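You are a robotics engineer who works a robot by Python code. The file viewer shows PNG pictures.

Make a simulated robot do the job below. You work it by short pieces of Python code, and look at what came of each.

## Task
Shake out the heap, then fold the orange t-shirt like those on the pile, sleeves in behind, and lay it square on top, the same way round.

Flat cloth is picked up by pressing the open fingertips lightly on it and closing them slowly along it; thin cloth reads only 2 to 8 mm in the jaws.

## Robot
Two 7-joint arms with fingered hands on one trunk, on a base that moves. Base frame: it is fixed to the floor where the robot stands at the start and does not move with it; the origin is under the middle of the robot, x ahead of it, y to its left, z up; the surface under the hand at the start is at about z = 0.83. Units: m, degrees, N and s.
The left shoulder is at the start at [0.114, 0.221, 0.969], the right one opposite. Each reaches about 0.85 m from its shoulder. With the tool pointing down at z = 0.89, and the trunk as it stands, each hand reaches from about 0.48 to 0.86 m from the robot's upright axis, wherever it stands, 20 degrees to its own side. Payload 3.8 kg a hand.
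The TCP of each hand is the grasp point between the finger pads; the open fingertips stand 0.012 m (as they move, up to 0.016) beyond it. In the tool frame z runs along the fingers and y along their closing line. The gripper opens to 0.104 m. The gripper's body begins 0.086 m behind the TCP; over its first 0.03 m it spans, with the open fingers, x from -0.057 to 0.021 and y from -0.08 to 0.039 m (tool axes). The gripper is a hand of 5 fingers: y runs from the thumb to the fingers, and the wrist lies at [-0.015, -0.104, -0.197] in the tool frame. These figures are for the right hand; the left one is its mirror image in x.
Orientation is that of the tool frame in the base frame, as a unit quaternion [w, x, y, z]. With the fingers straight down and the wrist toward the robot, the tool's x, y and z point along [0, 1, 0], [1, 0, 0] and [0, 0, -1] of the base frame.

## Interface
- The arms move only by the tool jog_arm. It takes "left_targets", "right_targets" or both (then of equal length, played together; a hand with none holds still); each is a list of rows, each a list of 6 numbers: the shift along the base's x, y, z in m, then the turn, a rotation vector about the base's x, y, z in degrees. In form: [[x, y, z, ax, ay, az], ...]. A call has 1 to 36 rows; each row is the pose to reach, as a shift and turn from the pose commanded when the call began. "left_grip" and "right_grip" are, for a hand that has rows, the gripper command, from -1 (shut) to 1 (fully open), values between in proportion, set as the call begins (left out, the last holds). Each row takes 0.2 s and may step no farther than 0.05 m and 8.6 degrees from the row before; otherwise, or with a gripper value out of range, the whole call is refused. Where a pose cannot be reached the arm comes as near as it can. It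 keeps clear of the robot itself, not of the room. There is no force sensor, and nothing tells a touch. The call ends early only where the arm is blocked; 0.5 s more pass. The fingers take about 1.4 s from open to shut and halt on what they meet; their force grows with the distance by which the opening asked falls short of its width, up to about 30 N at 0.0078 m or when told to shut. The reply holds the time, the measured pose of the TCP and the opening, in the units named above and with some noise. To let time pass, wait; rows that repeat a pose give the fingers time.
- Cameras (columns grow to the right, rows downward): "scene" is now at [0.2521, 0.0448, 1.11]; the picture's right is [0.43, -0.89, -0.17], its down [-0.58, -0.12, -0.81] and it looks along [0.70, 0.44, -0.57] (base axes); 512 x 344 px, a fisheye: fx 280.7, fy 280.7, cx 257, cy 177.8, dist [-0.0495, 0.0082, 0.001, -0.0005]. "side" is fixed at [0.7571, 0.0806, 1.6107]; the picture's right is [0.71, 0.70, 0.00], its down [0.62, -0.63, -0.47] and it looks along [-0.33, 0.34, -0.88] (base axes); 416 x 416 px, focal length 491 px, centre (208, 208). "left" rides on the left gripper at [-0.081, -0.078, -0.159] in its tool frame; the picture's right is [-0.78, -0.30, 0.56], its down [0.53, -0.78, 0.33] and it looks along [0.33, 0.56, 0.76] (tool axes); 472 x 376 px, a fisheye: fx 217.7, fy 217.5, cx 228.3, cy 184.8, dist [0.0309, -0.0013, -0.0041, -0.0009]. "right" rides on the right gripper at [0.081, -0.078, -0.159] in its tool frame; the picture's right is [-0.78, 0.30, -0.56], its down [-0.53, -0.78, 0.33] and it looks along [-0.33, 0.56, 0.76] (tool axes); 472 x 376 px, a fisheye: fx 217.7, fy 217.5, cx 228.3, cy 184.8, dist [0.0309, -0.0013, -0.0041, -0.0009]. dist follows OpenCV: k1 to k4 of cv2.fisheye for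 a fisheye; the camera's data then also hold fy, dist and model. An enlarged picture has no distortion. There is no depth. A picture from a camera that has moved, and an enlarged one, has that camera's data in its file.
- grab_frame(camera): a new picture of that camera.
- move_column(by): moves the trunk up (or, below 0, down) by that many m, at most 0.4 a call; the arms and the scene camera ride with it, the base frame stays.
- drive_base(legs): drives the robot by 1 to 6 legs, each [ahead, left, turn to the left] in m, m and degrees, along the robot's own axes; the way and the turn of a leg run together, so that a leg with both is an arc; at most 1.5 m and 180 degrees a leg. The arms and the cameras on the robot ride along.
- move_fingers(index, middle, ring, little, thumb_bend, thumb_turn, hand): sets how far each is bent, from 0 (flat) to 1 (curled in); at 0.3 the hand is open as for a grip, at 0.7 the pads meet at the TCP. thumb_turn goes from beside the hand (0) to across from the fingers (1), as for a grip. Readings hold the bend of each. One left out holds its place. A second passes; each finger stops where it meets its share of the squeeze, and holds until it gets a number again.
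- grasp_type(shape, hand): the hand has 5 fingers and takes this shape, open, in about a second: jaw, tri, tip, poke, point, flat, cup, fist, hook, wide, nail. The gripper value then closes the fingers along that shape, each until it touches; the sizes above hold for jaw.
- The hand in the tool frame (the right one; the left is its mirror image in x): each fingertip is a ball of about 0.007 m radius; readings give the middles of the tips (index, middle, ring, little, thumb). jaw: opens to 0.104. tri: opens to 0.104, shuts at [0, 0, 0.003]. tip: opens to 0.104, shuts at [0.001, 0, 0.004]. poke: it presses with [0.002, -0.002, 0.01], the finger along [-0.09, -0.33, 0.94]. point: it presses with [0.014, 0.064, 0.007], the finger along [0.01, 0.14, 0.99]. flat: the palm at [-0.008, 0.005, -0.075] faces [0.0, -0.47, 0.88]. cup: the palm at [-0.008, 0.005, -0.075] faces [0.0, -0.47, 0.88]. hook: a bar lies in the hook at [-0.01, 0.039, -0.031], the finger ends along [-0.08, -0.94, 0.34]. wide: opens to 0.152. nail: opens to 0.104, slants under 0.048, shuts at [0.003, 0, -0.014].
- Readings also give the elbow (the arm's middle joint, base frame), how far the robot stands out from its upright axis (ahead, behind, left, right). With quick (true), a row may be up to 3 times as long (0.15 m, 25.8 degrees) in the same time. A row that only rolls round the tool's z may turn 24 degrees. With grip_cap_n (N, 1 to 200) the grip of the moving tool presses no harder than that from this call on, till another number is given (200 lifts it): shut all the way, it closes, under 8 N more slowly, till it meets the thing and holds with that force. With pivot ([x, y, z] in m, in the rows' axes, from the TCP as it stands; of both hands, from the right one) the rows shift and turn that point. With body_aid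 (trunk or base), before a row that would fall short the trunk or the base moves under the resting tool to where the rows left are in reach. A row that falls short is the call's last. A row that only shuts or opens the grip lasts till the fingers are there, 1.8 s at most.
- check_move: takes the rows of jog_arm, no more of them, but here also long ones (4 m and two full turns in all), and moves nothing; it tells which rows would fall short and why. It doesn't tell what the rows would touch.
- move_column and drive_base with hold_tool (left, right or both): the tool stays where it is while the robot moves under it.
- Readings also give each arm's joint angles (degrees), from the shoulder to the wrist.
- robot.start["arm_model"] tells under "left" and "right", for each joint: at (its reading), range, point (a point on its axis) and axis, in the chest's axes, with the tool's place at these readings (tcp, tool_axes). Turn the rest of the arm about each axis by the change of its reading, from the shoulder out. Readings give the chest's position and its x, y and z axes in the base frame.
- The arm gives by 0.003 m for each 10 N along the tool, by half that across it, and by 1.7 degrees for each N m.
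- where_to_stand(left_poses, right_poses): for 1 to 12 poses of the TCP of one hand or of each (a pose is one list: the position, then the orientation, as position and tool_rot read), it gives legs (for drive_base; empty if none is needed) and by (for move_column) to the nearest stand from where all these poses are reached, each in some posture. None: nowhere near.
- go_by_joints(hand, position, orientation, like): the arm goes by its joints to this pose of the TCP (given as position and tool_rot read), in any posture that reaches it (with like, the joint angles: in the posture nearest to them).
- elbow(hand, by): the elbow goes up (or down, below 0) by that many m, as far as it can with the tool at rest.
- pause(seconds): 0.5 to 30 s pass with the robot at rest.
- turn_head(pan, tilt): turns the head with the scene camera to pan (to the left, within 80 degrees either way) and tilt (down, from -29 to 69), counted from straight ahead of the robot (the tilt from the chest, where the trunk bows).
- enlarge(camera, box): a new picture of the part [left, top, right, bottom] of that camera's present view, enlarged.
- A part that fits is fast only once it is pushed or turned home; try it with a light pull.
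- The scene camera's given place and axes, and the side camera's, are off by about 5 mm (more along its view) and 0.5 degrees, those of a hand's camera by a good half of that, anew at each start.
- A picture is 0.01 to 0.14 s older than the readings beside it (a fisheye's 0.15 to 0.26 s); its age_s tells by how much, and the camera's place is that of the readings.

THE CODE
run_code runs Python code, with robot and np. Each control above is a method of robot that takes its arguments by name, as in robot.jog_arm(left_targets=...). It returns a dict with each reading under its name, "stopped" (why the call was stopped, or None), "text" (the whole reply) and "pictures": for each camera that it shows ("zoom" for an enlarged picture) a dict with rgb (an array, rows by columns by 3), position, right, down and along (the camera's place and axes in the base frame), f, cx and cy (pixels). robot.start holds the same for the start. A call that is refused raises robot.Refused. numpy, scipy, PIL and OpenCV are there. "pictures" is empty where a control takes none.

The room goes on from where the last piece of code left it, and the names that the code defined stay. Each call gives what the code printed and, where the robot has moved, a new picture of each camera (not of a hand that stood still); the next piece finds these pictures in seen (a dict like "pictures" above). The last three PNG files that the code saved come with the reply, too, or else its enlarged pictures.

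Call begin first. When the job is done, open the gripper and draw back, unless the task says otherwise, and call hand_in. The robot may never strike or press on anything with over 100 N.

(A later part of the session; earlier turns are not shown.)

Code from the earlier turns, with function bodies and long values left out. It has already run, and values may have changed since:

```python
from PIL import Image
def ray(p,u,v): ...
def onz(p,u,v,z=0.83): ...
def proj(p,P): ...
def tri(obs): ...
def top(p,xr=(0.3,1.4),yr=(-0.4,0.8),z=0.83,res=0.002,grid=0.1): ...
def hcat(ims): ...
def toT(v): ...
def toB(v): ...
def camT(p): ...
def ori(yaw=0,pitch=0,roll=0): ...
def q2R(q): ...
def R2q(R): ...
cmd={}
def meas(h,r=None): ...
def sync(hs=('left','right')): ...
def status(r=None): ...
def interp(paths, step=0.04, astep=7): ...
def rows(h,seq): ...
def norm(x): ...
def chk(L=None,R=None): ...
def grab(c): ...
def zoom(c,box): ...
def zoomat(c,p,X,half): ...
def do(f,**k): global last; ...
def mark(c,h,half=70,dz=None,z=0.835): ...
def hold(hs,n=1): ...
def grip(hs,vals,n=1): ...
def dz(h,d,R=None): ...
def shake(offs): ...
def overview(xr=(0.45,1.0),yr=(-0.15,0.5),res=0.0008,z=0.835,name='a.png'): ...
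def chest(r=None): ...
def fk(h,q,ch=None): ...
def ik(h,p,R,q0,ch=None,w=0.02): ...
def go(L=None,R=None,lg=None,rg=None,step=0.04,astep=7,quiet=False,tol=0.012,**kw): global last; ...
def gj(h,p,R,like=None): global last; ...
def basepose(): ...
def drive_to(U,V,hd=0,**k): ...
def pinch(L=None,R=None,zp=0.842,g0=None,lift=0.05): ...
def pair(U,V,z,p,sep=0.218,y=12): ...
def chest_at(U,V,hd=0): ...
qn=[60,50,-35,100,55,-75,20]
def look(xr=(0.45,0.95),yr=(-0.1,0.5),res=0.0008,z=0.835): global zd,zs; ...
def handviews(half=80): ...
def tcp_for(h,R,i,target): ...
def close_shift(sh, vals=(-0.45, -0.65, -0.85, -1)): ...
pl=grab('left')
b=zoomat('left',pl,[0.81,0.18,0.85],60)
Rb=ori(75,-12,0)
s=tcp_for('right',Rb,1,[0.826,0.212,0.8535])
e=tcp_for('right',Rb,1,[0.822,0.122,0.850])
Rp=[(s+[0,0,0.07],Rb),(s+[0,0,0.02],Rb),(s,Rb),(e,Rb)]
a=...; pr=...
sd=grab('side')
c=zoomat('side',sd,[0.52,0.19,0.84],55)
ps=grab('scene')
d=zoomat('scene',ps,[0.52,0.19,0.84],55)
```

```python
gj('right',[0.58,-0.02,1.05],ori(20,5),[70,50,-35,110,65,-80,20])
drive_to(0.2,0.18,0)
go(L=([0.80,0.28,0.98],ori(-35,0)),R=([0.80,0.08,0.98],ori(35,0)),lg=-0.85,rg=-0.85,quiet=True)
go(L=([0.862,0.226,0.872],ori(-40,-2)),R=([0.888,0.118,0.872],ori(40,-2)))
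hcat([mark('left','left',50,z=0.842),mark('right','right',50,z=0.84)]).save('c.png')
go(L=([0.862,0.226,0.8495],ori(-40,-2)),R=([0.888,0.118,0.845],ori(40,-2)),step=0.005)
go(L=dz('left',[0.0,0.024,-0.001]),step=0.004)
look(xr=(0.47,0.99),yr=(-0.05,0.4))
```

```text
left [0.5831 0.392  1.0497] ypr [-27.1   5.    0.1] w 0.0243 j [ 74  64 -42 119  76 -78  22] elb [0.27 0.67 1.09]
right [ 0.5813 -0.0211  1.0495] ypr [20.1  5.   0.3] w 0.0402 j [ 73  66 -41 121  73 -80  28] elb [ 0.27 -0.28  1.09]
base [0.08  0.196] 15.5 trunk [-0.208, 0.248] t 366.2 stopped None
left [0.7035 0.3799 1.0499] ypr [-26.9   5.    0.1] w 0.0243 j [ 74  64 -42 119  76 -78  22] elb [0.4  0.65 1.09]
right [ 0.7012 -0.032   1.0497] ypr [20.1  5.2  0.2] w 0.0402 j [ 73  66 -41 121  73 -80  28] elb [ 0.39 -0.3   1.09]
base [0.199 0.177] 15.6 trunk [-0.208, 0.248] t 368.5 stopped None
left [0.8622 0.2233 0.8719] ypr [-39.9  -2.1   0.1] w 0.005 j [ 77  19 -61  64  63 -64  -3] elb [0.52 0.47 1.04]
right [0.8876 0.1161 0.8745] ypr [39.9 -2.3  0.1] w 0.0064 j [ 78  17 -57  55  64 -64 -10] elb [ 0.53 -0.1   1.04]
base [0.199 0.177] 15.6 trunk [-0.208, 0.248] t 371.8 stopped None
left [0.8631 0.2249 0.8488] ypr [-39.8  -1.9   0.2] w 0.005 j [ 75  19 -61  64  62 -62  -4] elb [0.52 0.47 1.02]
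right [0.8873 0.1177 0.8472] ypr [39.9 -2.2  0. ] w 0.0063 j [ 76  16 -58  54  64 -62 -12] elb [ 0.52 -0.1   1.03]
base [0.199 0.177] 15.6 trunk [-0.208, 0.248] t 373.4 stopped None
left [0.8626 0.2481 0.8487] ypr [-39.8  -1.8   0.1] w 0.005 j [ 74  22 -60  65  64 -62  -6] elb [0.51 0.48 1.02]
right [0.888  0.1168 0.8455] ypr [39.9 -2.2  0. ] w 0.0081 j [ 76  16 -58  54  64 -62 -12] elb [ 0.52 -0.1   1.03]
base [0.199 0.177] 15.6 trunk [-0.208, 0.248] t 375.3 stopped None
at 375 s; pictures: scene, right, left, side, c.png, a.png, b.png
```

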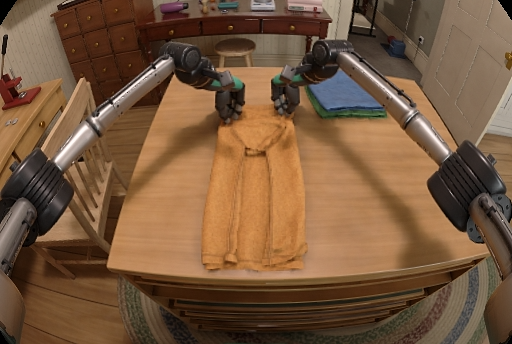

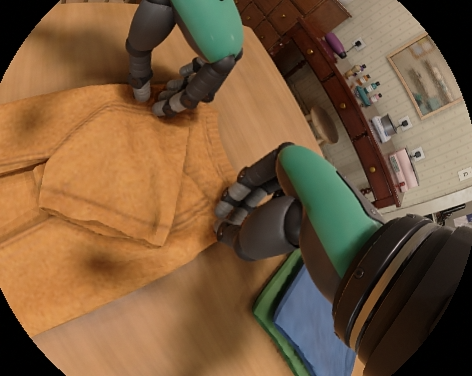

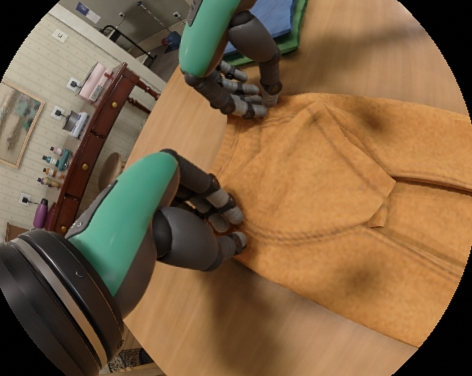

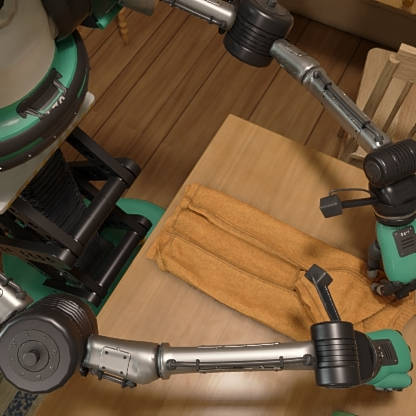

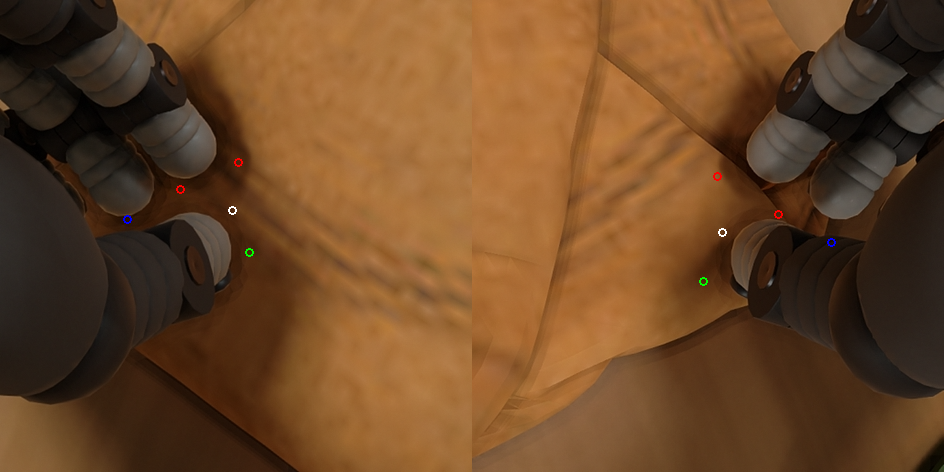

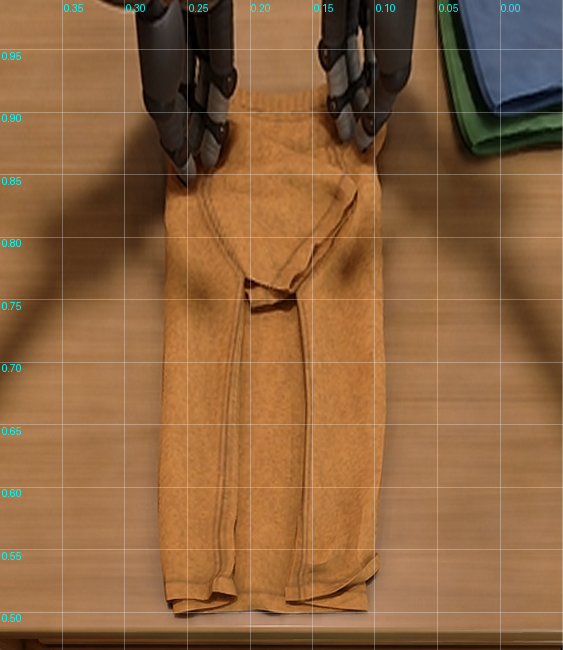

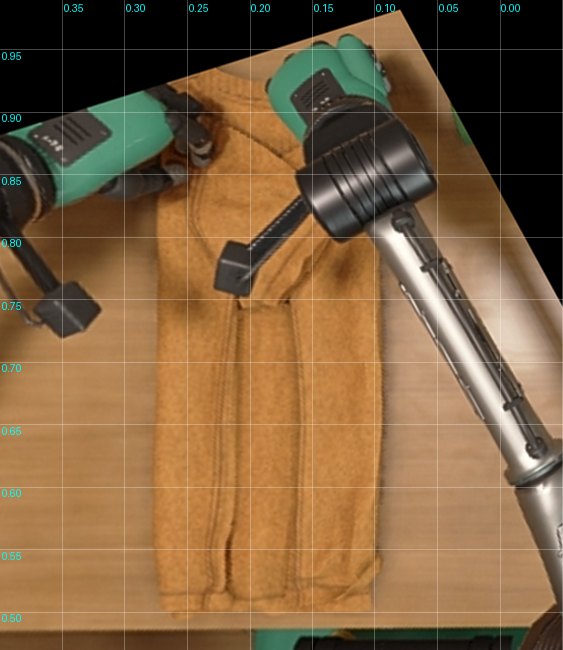

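```python
go(L=dz('left',[0.0,0.002,-0.004]),step=0.004,quiet=True)
go(L=dz('left',[0.025,0.004,0]),R=dz('right',[0.025,0.004,0]),step=0.004)
go(L=[dz('left',[0,0,0.06]),([0.72,0.42,1.05],ori(-25,5))],R=[dz('right',[0,0,0.06]),([0.72,-0.06,1.05],ori(25,5))],quiet=True)
drive_to(0.09,0.187,0)
look(xr=(0.47,0.99),yr=(-0.05,0.4))
```

```text
left [0.8881 0.2547 0.8443] ypr [-39.8  -1.9   0. ] w 0.0047 j [ 76  18 -59  54  66 -61 -12] elb [0.52 0.47 1.03]
right [0.9124 0.1204 0.845 ] ypr [39.9 -2.2  0. ] w 0.0027 j [ 80   8 -56  38  65 -60 -20] elb [ 0.54 -0.06  1.05]
base [0.199 0.177] 15.6 trunk [-0.208, 0.248] t 378.4 stopped None
left [0.6118 0.4279 1.0516] ypr [-24.8   5.1   0.2] w 0.0097 j [ 73  66 -40 114  78 -77  17] elb [0.28 0.67 1.09]
right [ 0.609  -0.0502  1.0498] ypr [25.2  4.8 -0.2] w 0.0081 j [ 72  67 -39 114  78 -77  16] elb [ 0.27 -0.29  1.09]
base [0.089 0.185] 15.9 trunk [-0.208, 0.248] t 382.8 stopped None
at 383 s; pictures: scene, right, left, side, a.png, b.png
```

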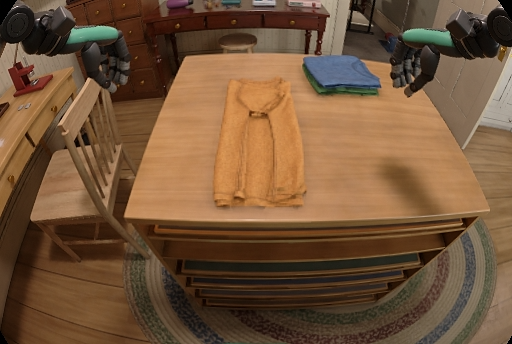

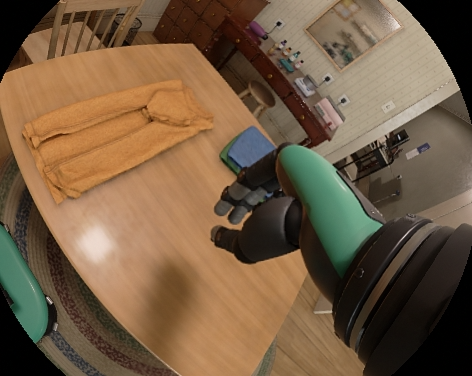

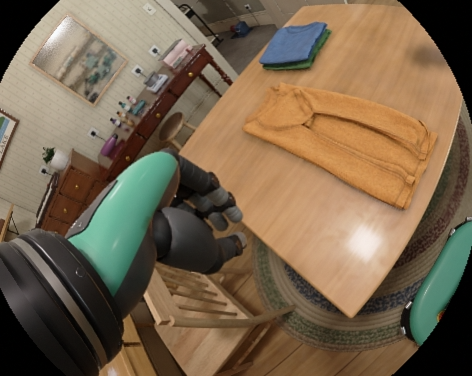

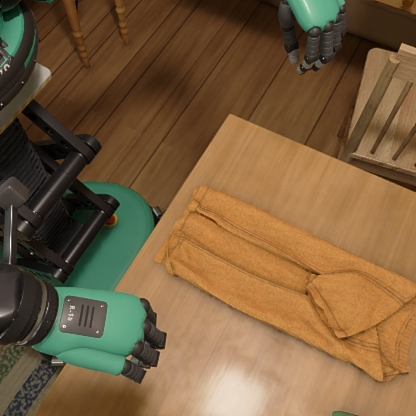

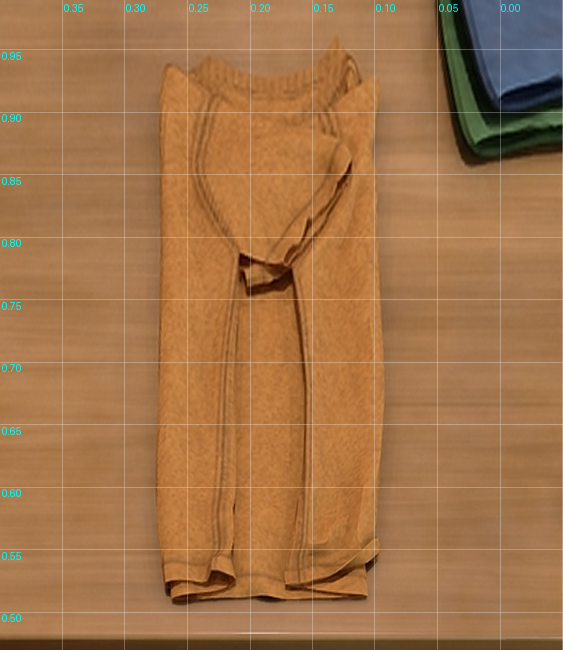

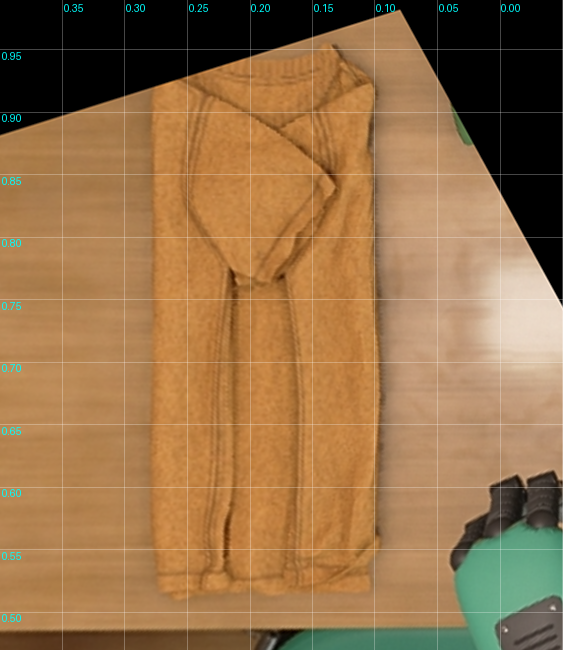

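```python
for bU in(0.2,0.22):
  ch=chest_at(bU,0.187,0)
  for pt in(0,-15,-25):
    q,e,a=ik('left',np.array([0.905,0.25,0.868]),ori(-32,pt),qn,ch); print(bU,pt,round(float(e),3),np.round(q))
Lp=[([0.56,0.28,0.98],ori(-32,0)),([0.531,0.250,0.885],ori(-32,-2))]; Rp=[([0.56,0.09,0.98],ori(32,0)),([0.533,0.126,0.885],ori(32,-2))]
c=chk(L=Lp,R=Rp)
go(L=Lp,R=Rp,lg=0,rg=0)
hcat([mark('left','left',55,z=0.838),mark('right','right',55,z=0.838)]).save('a.png')
```

```text
0.2 0 0.0 [ 81.  16. -64.  53.  64. -58.  -0.]
0.2 -15 0.003 [ 92.  -6. -62.  12.  67. -66. -17.]
0.2 -25 0.02 [ 93.  -7. -63.  11.  64. -71. -15.]
0.22 0 0.0 [ 77.  20. -61.  62.  59. -61.   4.]
0.22 -15 0.0 [ 90.   5. -73.  34.  74. -69.  -6.]
0.22 -25 0.011 [ 93.  -7. -67.  11.  68. -74. -15.]
every row is in reach
left fingertips at the last pose, as now bent (base frame): [[0.452, 0.376, 0.88], [0.457, 0.392, 0.879], [0.462, 0.407, 0.882], [0.469, 0.422, 0.895], [0.432, 0.388, 0.881]]
right fingertips at the last pose, as now bent (base frame): [[0.483, 0.277, 0.88], [0.496, 0.266, 0.88], [0.508, 0.255, 0.883], [0.521, 0.246, 0.895], [0.472, 0.256, 0.881]]
left [0.5314 0.2514 0.8837] ypr [-32.   -2.   -0.4] w 0.0516 j [ 63  48 -61 128  50 -77  39] elb [0.33 0.61 1.01]
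right [0.5338 0.125  0.8829] ypr [31.9 -2.1  0.4] w 0.0508 j [ 62  48 -60 127  50 -77  38] elb [ 0.33 -0.23  1.01]
base [0.09  0.185] 15.9 trunk [-0.208, 0.248] t 385.3 stopped None
at 385 s; pictures: scene, right, left, side, a.png
```

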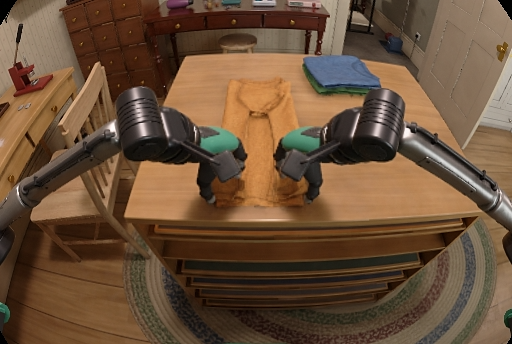

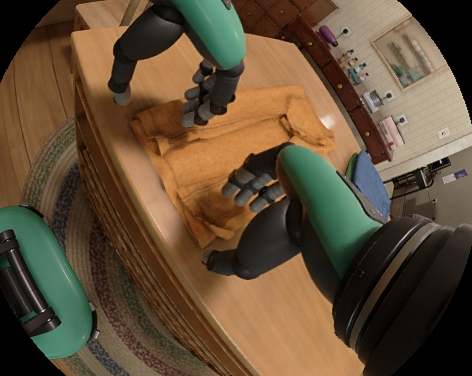

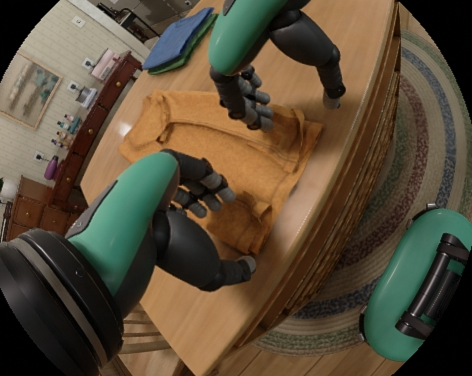

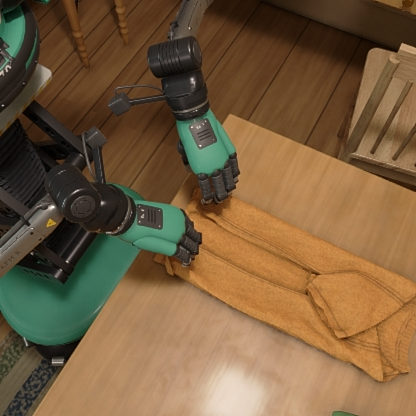

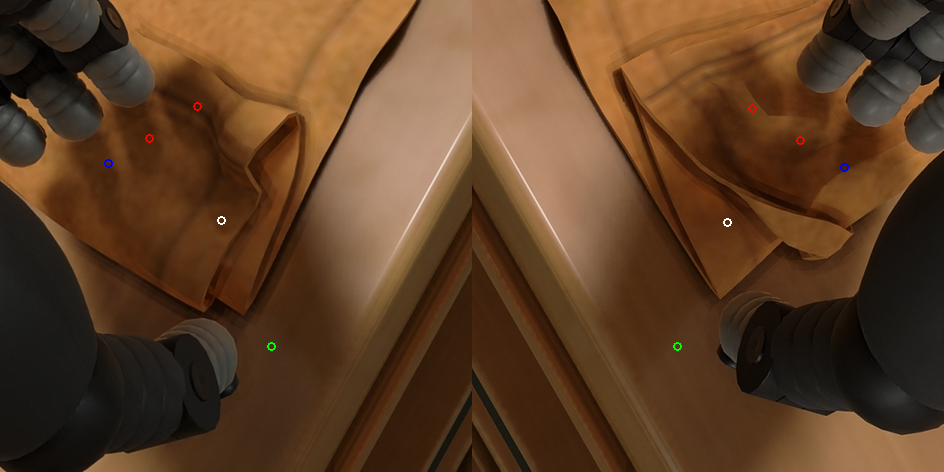

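```python
go(L=([0.535,0.249,0.865],ori(-30,-1)),R=([0.538,0.126,0.865],ori(30,-1)),quiet=True)
go(L=([0.535,0.249,0.8415],ori(-30,-1)),R=([0.538,0.126,0.8415],ori(30,-1)),step=0.005)
close_shift({'left':[0.011,-0.002,0],'right':[0.011,0.002,0]},vals=(-0.2,-0.42,-0.64,-0.85,-1))
go(L=dz('left',[0.008,0,0.055]),R=dz('right',[0.008,0,0.055]),step=0.008)
handviews()
ps=grab('scene'); d=zoomat('scene',ps,[0.55,0.19,0.87],55); Image.fromarray(d['rgb']).save('b.png')
```

```text
left [0.5359 0.2491 0.8453] ypr [-29.9  -0.3  -0. ] w 0.0517 j [ 58  48 -64 126  42 -72  41] elb [0.32 0.61 1.  ]
right [0.5394 0.1251 0.8457] ypr [29.9 -0.2  0.2] w 0.0512 j [ 57  48 -62 126  42 -72  40] elb [ 0.31 -0.23  1.  ]
base [0.09  0.185] 15.9 trunk [-0.208, 0.248] t 387.7 stopped None
{'left': 0.0037, 'right': 0.0038}
{'left': [0.68, 0.71, 0.71, 0.71, 0.7, 1.0], 'right': [0.7, 0.69, 0.7, 0.71, 0.71, 1.0]}
left [0.5543 0.2464 0.894 ] ypr [-29.8  -1.   -0.2] w 0.0001 j [ 64  45 -60 124  49 -78  39] elb [0.34 0.6  1.01]
right [0.5594 0.1274 0.8952] ypr [29.9 -1.   0.3] w 0.0025 j [ 64  46 -59 123  50 -77  38] elb [ 0.34 -0.22  1.01]
base [0.09  0.185] 15.9 trunk [-0.208, 0.248] t 394.7 stopped None
at 396 s; pictures: scene, right, left, side, a.png, b.png
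```

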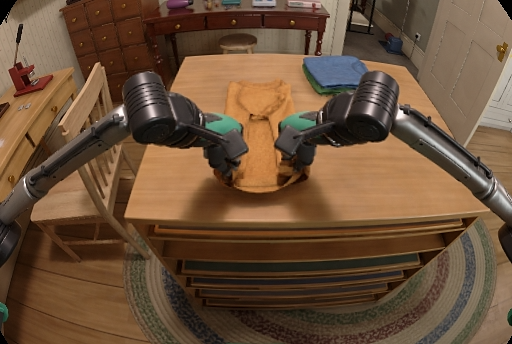

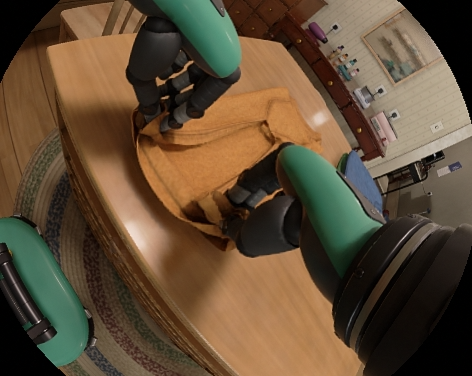

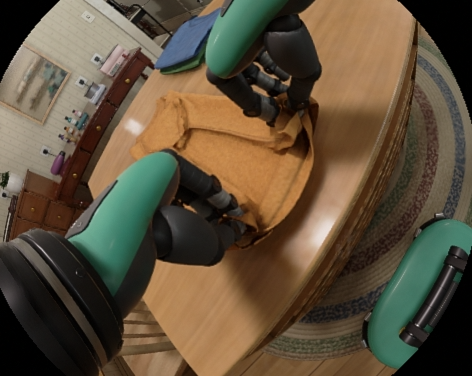

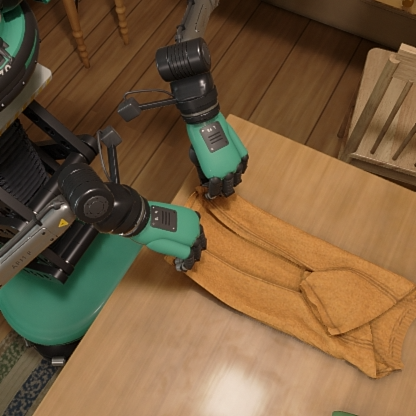

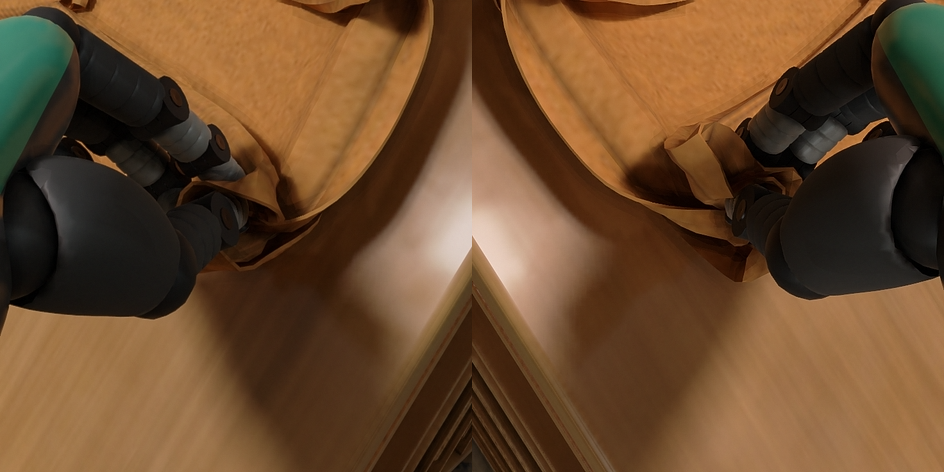

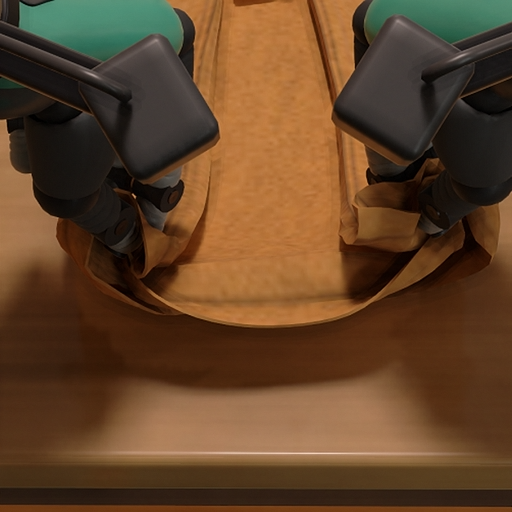

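```python
def pr2(U,z,p,sep,y=28,V=0.187): return ([U,V+sep/2,z],ori(-y,p)),([U,V-sep/2,z],ori(y,p))
wp=[pr2(0.585,0.935,0,0.128),pr2(0.63,0.975,0,0.134),pr2(0.69,0.995,-3,0.136)]
go(L=[w[0] for w in wp],R=[w[1] for w in wp],step=0.012)
drive_to(0.21,0.187,0,hold_tool='both')
ps=grab('scene'); d=zoomat('scene',ps,[0.69,0.19,0.92],70); Image.fromarray(d['rgb']).save('b.png')
```

```text
left [0.6904 0.2564 0.9943] ypr [-28.1  -2.9   0.3] w 0.0001 j [ 82  29 -56  89  60 -83  21] elb [0.4  0.53 1.06]
right [0.6916 0.1194 0.9938] ypr [28.1 -2.9  0.3] w 0.0025 j [ 82  30 -54  89  60 -84  21] elb [ 0.41 -0.16  1.07]
base [0.09  0.185] 15.9 trunk [-0.208, 0.248] t 401.2 stopped None
left [0.6885 0.2546 0.993 ] ypr [-28.4  -3.1  -0. ] w 0.0001 j [ 76  41 -53 119  62 -90  38] elb [0.49 0.58 1.05]
right [0.6893 0.1182 0.9946] ypr [27.6 -3.2  0.2] w 0.0025 j [ 76  41 -52 118  62 -90  37] elb [ 0.49 -0.2   1.05]
base [0.21  0.188] 15.3 trunk [-0.208, 0.248] t 404.8 stopped None
at 405 s; pictures: scene, right, left, side, b.png
```

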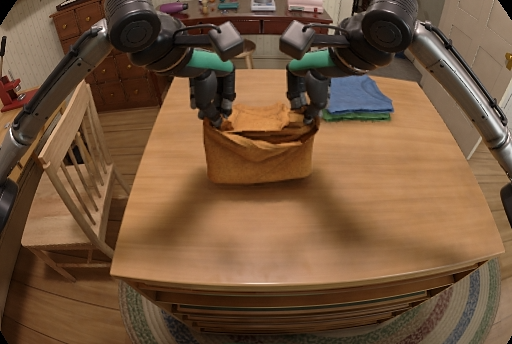

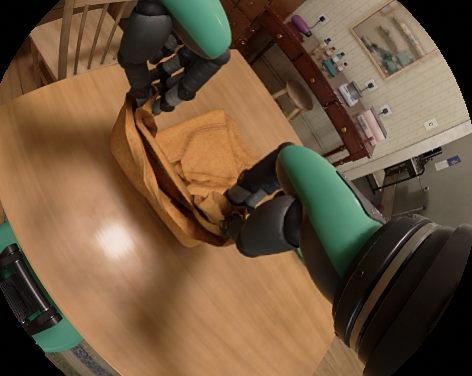

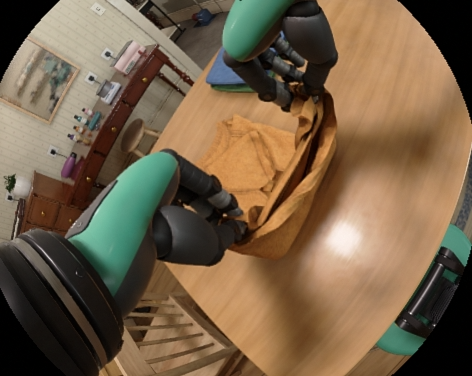

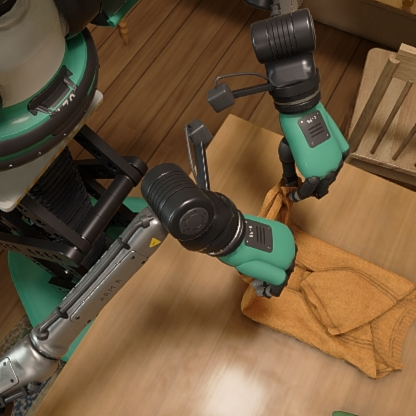

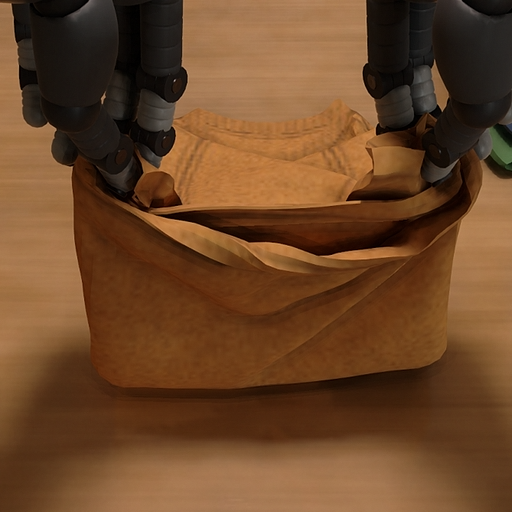

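```python
wp=[pr2(0.76,0.985,-5,0.136),pr2(0.82,0.95,-8,0.136),pr2(0.865,0.905,-10,0.136),pr2(0.888,0.872,-12,0.136)]
c=chk(L=[w[0] for w in wp],R=[w[1] for w in wp])
go(L=[w[0] for w in wp],R=[w[1] for w in wp],step=0.012)
look(xr=(0.65,1.0),yr=(0.03,0.35),res=0.0006,z=0.845)
ims=[]
for h in('left','right'):
    p=grab(h); ims.append(top(zoomat(h,p,[0.84,0.187,0.85],110),(0.65,1.0),(0.03,0.35),0.845,0.0006,0.05))
hcat(ims).save('c.png')
```

```text
every row is in reach
left fingertips at the last pose, as now bent (base frame): [[0.793, 0.478, 0.866], [0.792, 0.496, 0.869], [0.793, 0.513, 0.872], [0.801, 0.527, 0.884], [0.785, 0.483, 0.873]]
right fingertips at the last pose, as now bent (base frame): [[0.826, 0.364, 0.867], [0.838, 0.353, 0.866], [0.846, 0.338, 0.871], [0.859, 0.33, 0.882], [0.827, 0.354, 0.872]]
left [0.8877 0.255  0.8716] ypr [-27.8 -12.1   0.2] w 0.0001 j [ 82  12 -60  49  58 -73   3] elb [0.55 0.45 1.06]
right [0.8894 0.1204 0.8726] ypr [ 28.1 -11.6   0. ] w 0.0024 j [ 82  12 -59  49  58 -72   2] elb [ 0.55 -0.06  1.05]
base [0.21  0.188] 15.3 trunk [-0.208, 0.248] t 409.7 stopped None
at 410 s; pictures: scene, right, left, side, a.png, b.png, c.png
```

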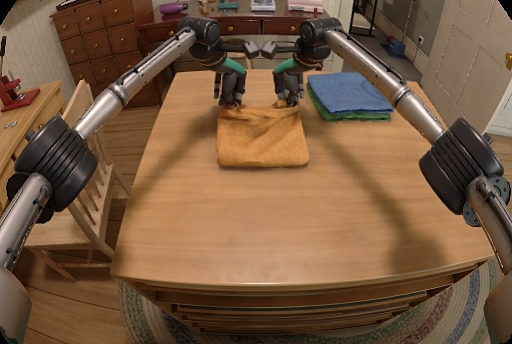

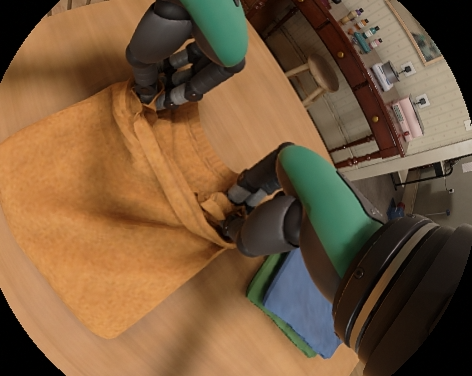

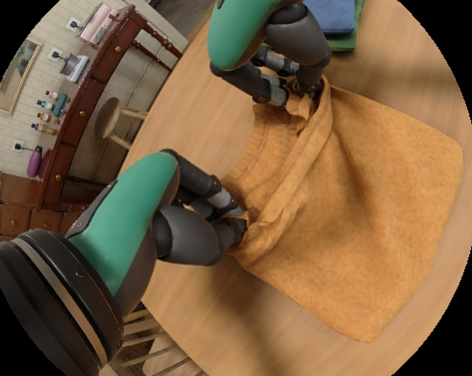

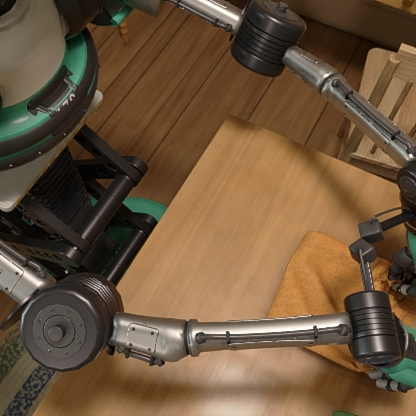

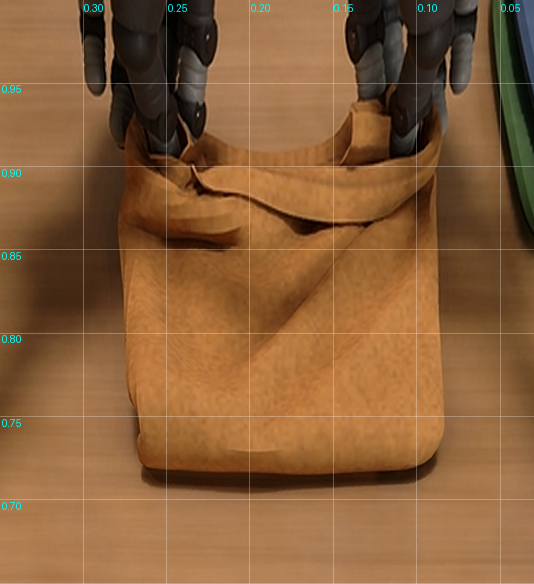

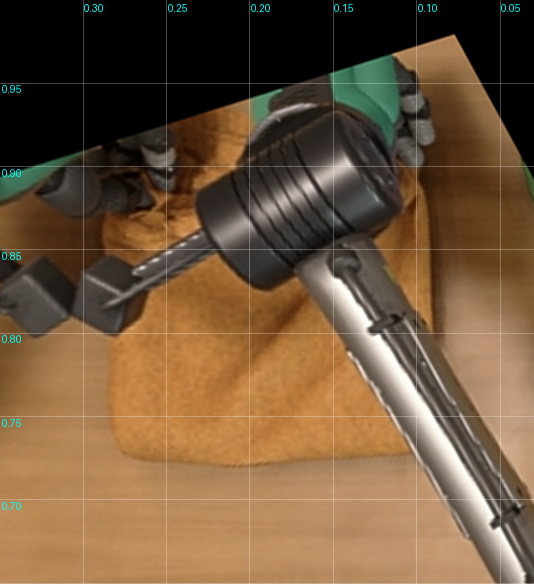

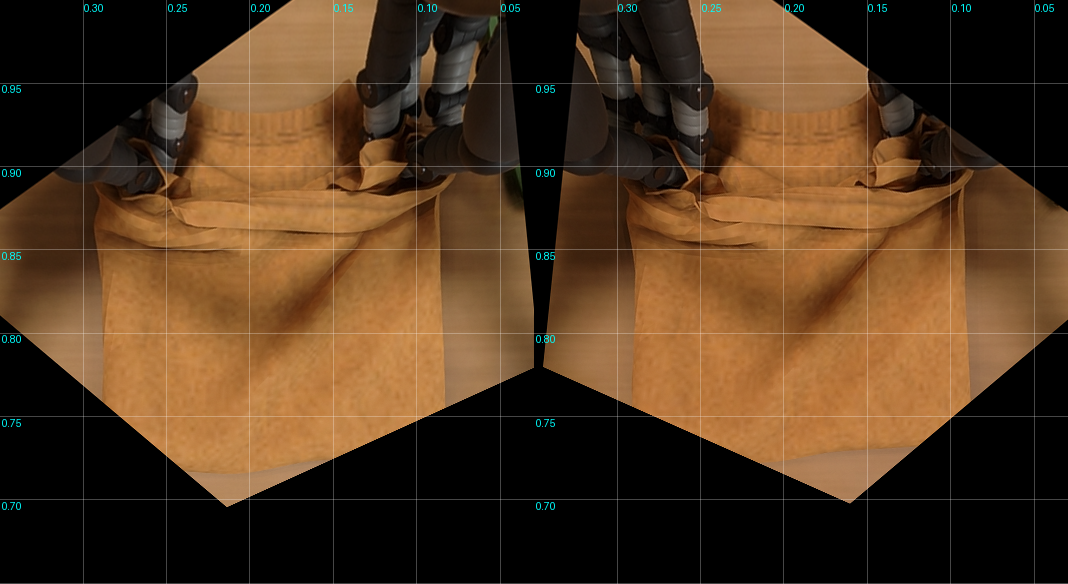

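```python
w=pr2(0.892,0.864,-12,0.128); go(L=w[0],R=w[1],step=0.005,quiet=True)
go(L=[dz('left',[0.004,0,0])]*2,R=[dz('right',[0.004,0,0])]*2,lg=-0.75,rg=-0.75,quiet=True)
go(L=[dz('left',[0.005,0,0])]*2,R=[dz('right',[0.005,0,0])]*2,lg=-0.55,rg=-0.55,quiet=True)
w=pr2(0.912,0.905,-4,0.134); w2=pr2(0.90,0.95,0,0.15)
go(L=[w[0],w2[0]],R=[w[1],w2[1]],step=0.01)
go(L=([0.86,0.36,0.96],ori(-20,0)),R=([0.86,0.02,0.96],ori(20,0)))
def look2(c=(0.83,0.187),z=0.855,xr=(0.68,0.98),yr=(0.05,0.33),half=75):
    X=[c[0],c[1],z]; zz=[]
    for cam,hf in(('left',half),('right',half),('scene',45)):
        p=grab(cam); zz.append(zoomat(cam,p,X,hf))
    hcat([Image.fromarray(x['rgb']) for x in zz]).save('a.png')
    hcat([top(x,xr,yr,z,0.0006,0.05) for x in zz]).save('b.png'); return zz
zz=look2()
```

```text
left [0.9019 0.262  0.9517] ypr [-27.7   0.2   0. ] w 0.0224 j [ 84  20 -57  64  58 -70   8] elb [0.54 0.49 1.07]
right [0.9012 0.1125 0.9485] ypr [28.2  0.1 -0.2] w 0.0208 j [ 83  20 -57  64  59 -70   6] elb [ 0.54 -0.11  1.06]
base [0.21  0.188] 15.3 trunk [-0.208, 0.248] t 416.0 stopped None
left [0.8618 0.3595 0.9599] ypr [-19.8   0.2   0.2] w 0.0226 j [ 78  38 -54  83  60 -74  16] elb [0.5  0.57 1.06]
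right [0.862  0.0191 0.9589] ypr [20.  -0.1  0.1] w 0.0208 j [ 78  37 -53  82  60 -74  15] elb [ 0.5  -0.19  1.06]
base [0.21  0.188] 15.3 trunk [-0.208, 0.248] t 417.2 stopped None
at 417 s; pictures: scene, right, left, side, a.png, b.png
```

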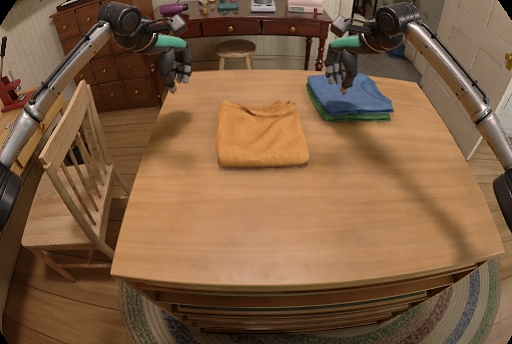

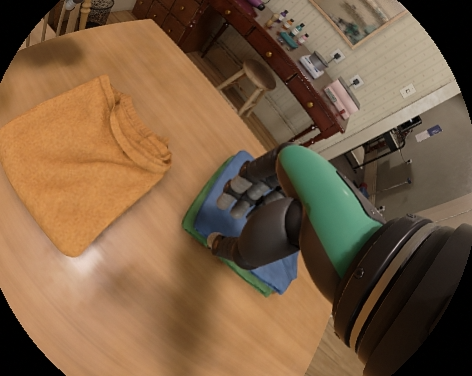

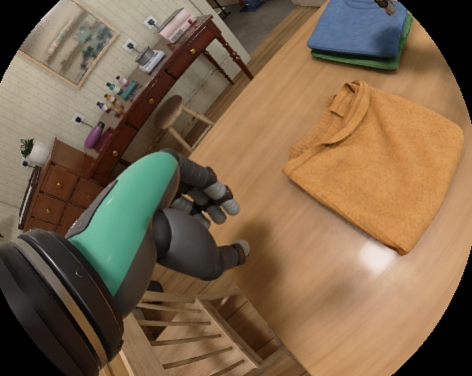

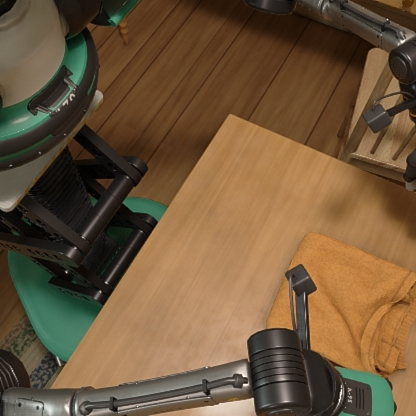

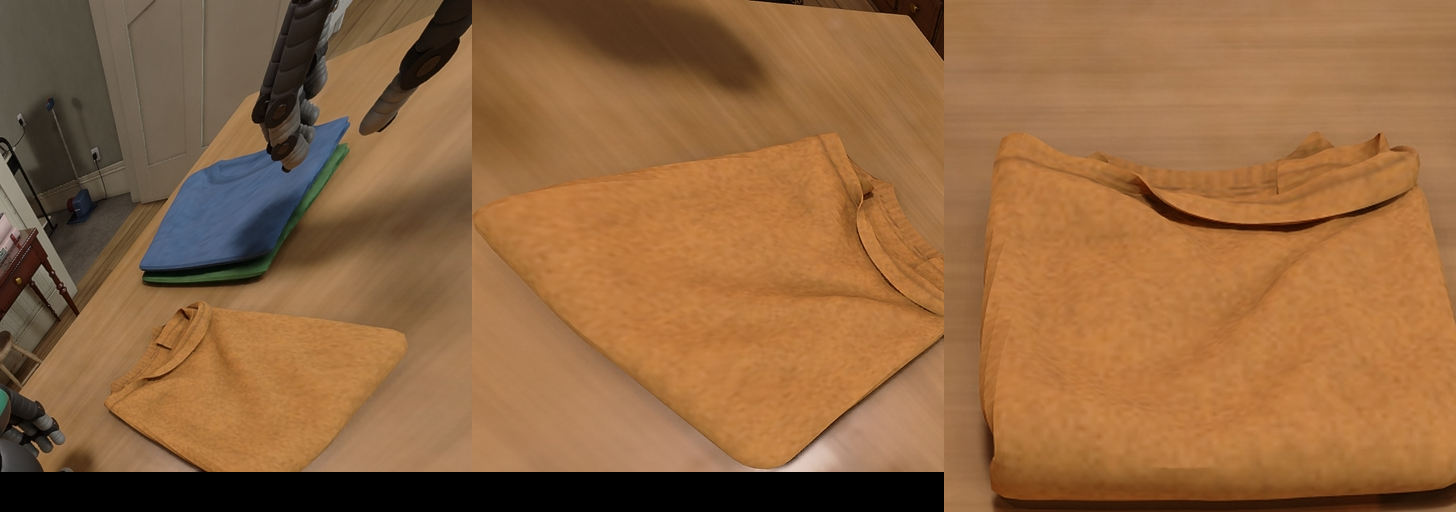

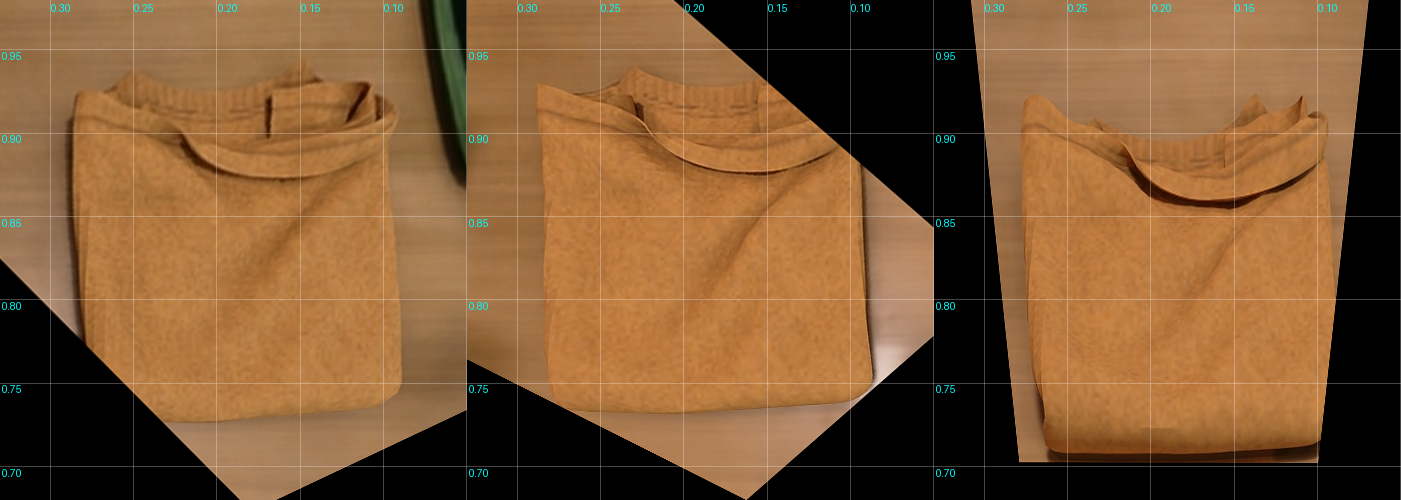

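```python
Rb=ori(12,3)
go(R=[([0.85,0.12,0.93],Rb),([0.845,0.168,0.885],Rb)],L=[([0.84,0.40,0.97],ori(-20,0))]*2,rg=-0.8,quiet=True)
go(R=([0.845,0.168,0.8635],Rb),step=0.005)
pl=grab('left'); a=zoomat('left',pl,[0.87,0.17,0.86],45)
go(R=[([0.90,0.168,0.8625],Rb),([0.935,0.168,0.861],Rb)],step=0.006)
pl=grab('left'); b=zoomat('left',pl,[0.89,0.17,0.86],45)
go(R=[dz('right',[0,0,0.05]),([0.88,0.02,0.96],ori(20,0))],L=[cmd['left'],([0.88,0.36,0.96],ori(-20,0))],quiet=True)
hcat([Image.fromarray(x['rgb']) for x in(a,b)]).save('c.png')
zz=look2()
```

```text
left [0.8389 0.3996 0.9723] ypr [-19.8   0.2   0.2] w 0.0226 j [ 76  46 -51  89  63 -75  15] elb [0.48 0.6  1.06]
right [0.8464 0.1673 0.8627] ypr [12.1  2.9  0.3] w 0.01 j [ 72  21 -64  82  36 -70  43] elb [ 0.52 -0.11  1.01]
base [0.21  0.188] 15.3 trunk [-0.208, 0.248] t 420.0 stopped None
left [0.8388 0.3997 0.9724] ypr [-19.8   0.2   0.2] w 0.0226 j [ 76  46 -51  89  63 -75  15] elb [0.48 0.6  1.06]
right [0.9375 0.1683 0.8607] ypr [12.1  2.7  0.2] w 0.0098 j [ 79   6 -61  48  41 -58  27] elb [ 0.54 -0.04  1.04]
base [0.21  0.188] 15.3 trunk [-0.208, 0.248] t 423.6 stopped None
at 426 s; pictures: scene, right, left, side, c.png, a.png, b.png
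```

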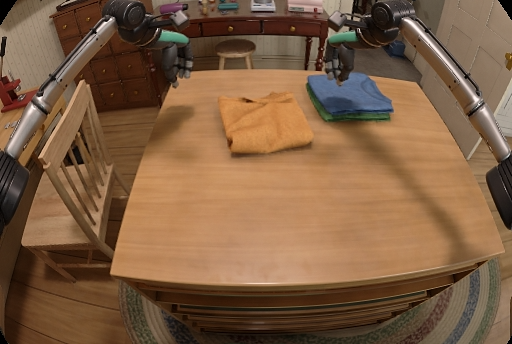

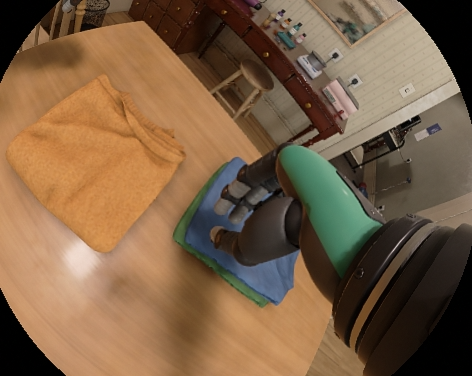

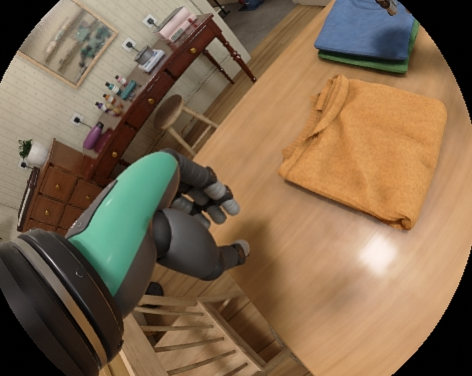

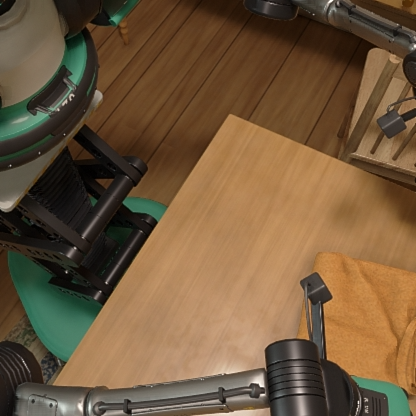

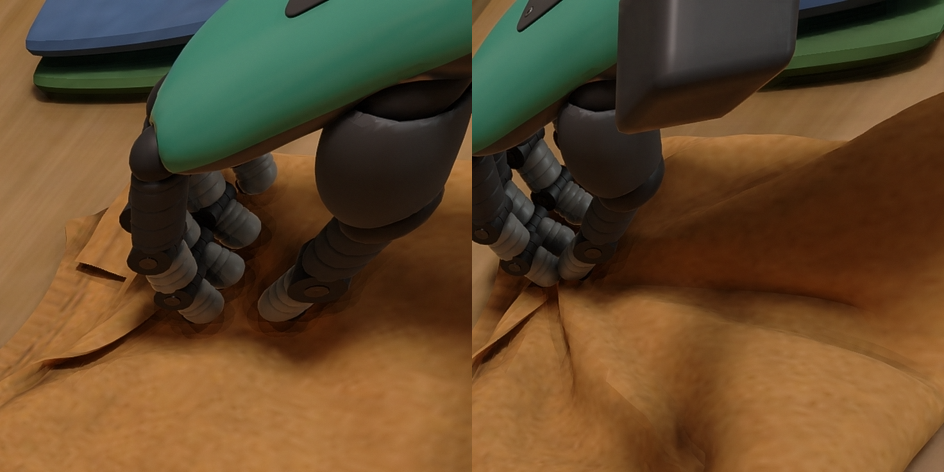

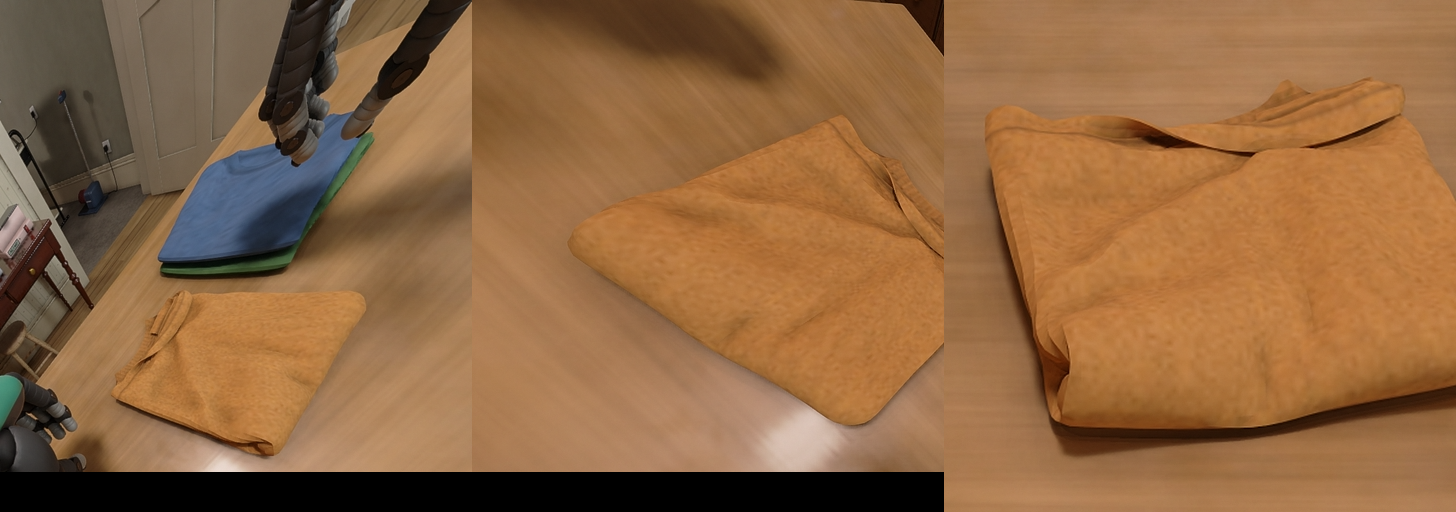

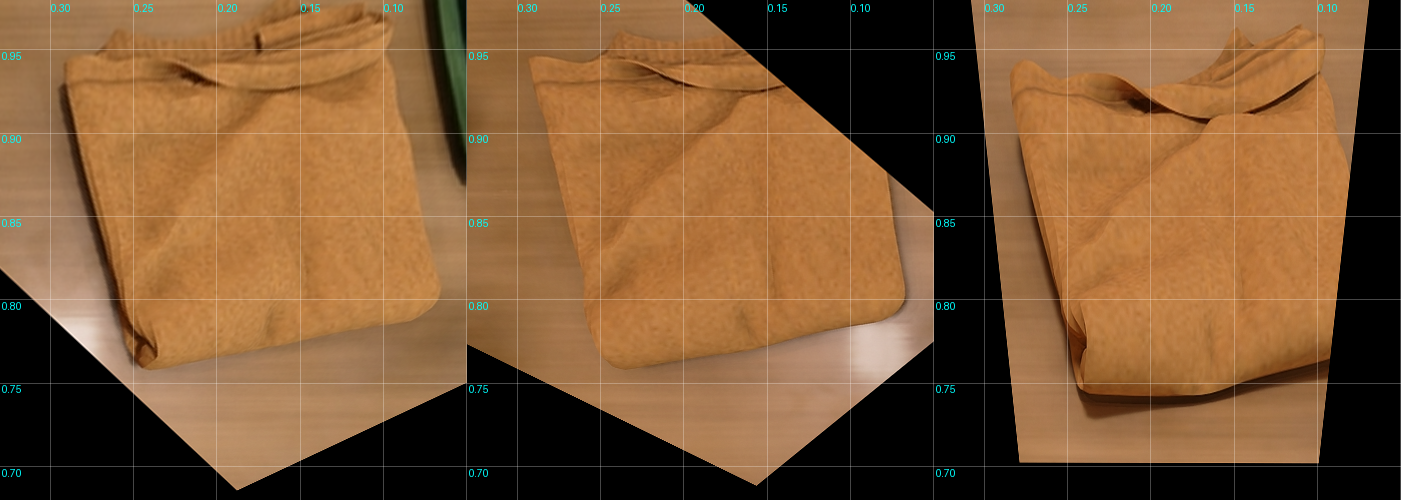

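```python
go(L=([0.823,0.234,0.90],ori(-22,-2)),R=([0.848,0.107,0.90],ori(44,-2)),lg=-0.7,rg=-0.7)
go(L=([0.823,0.234,0.849],ori(-22,-2)),R=([0.848,0.107,0.849],ori(44,-2)),step=0.006)
d=np.array([-0.115,-0.02,0])
go(L=dz('left',d),R=dz('right',d),step=0.008)
go(L=[dz('left',[0,0,0.06]),([0.76,0.32,0.96],ori(-10,0))],R=[dz('right',[0,0,0.06]),([0.80,0.0,0.96],ori(30,0))],quiet=True)
zz=look2(c=(0.76,0.16),xr=(0.62,0.92),yr=(0.02,0.30))
sd=grab('side'); Image.fromarray(zoomat('side',sd,[0.76,0.16,0.85],100)['rgb']).save('c.png')
```

```text
left [0.823  0.2322 0.9006] ypr [-21.9  -2.1   0. ] w 0.0165 j [ 75  27 -62  87  49 -74  30] elb [0.52 0.52 1.03]
right [0.8487 0.1072 0.9003] ypr [44.3 -2.2  0.2] w 0.0181 j [ 75  27 -55  74  67 -70  -8] elb [ 0.52 -0.14  1.03]
base [0.21  0.188] 15.3 trunk [-0.208, 0.248] t 427.1 stopped None
left [0.8244 0.235  0.8524] ypr [-21.9  -1.9  -0.1] w 0.0165 j [ 71  27 -63  85  46 -69  30] elb [0.51 0.52 1.01]
right [0.8492 0.1071 0.8509] ypr [44.3 -2.   0.3] w 0.0113 j [ 71  27 -58  72  66 -64  -9] elb [ 0.51 -0.14  1.01]
base [0.21  0.188] 15.3 trunk [-0.208, 0.248] t 429.4 stopped None
left [0.7077 0.214  0.8522] ypr [-21.9  -1.9  -0.1] w 0.017 j [ 64  35 -65 112  39 -78  47] elb [0.48 0.56 0.99]
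right [0.7356 0.0876 0.8504] ypr [44.3 -2.   0.3] w 0.009 j [ 60  46 -55 106  62 -66   6] elb [ 0.44 -0.22  1.  ]
base [0.21  0.188] 15.3 trunk [-0.208, 0.248] t 432.9 stopped None
at 435 s; pictures: scene, right, left, side, a.png, b.png, c.png
```

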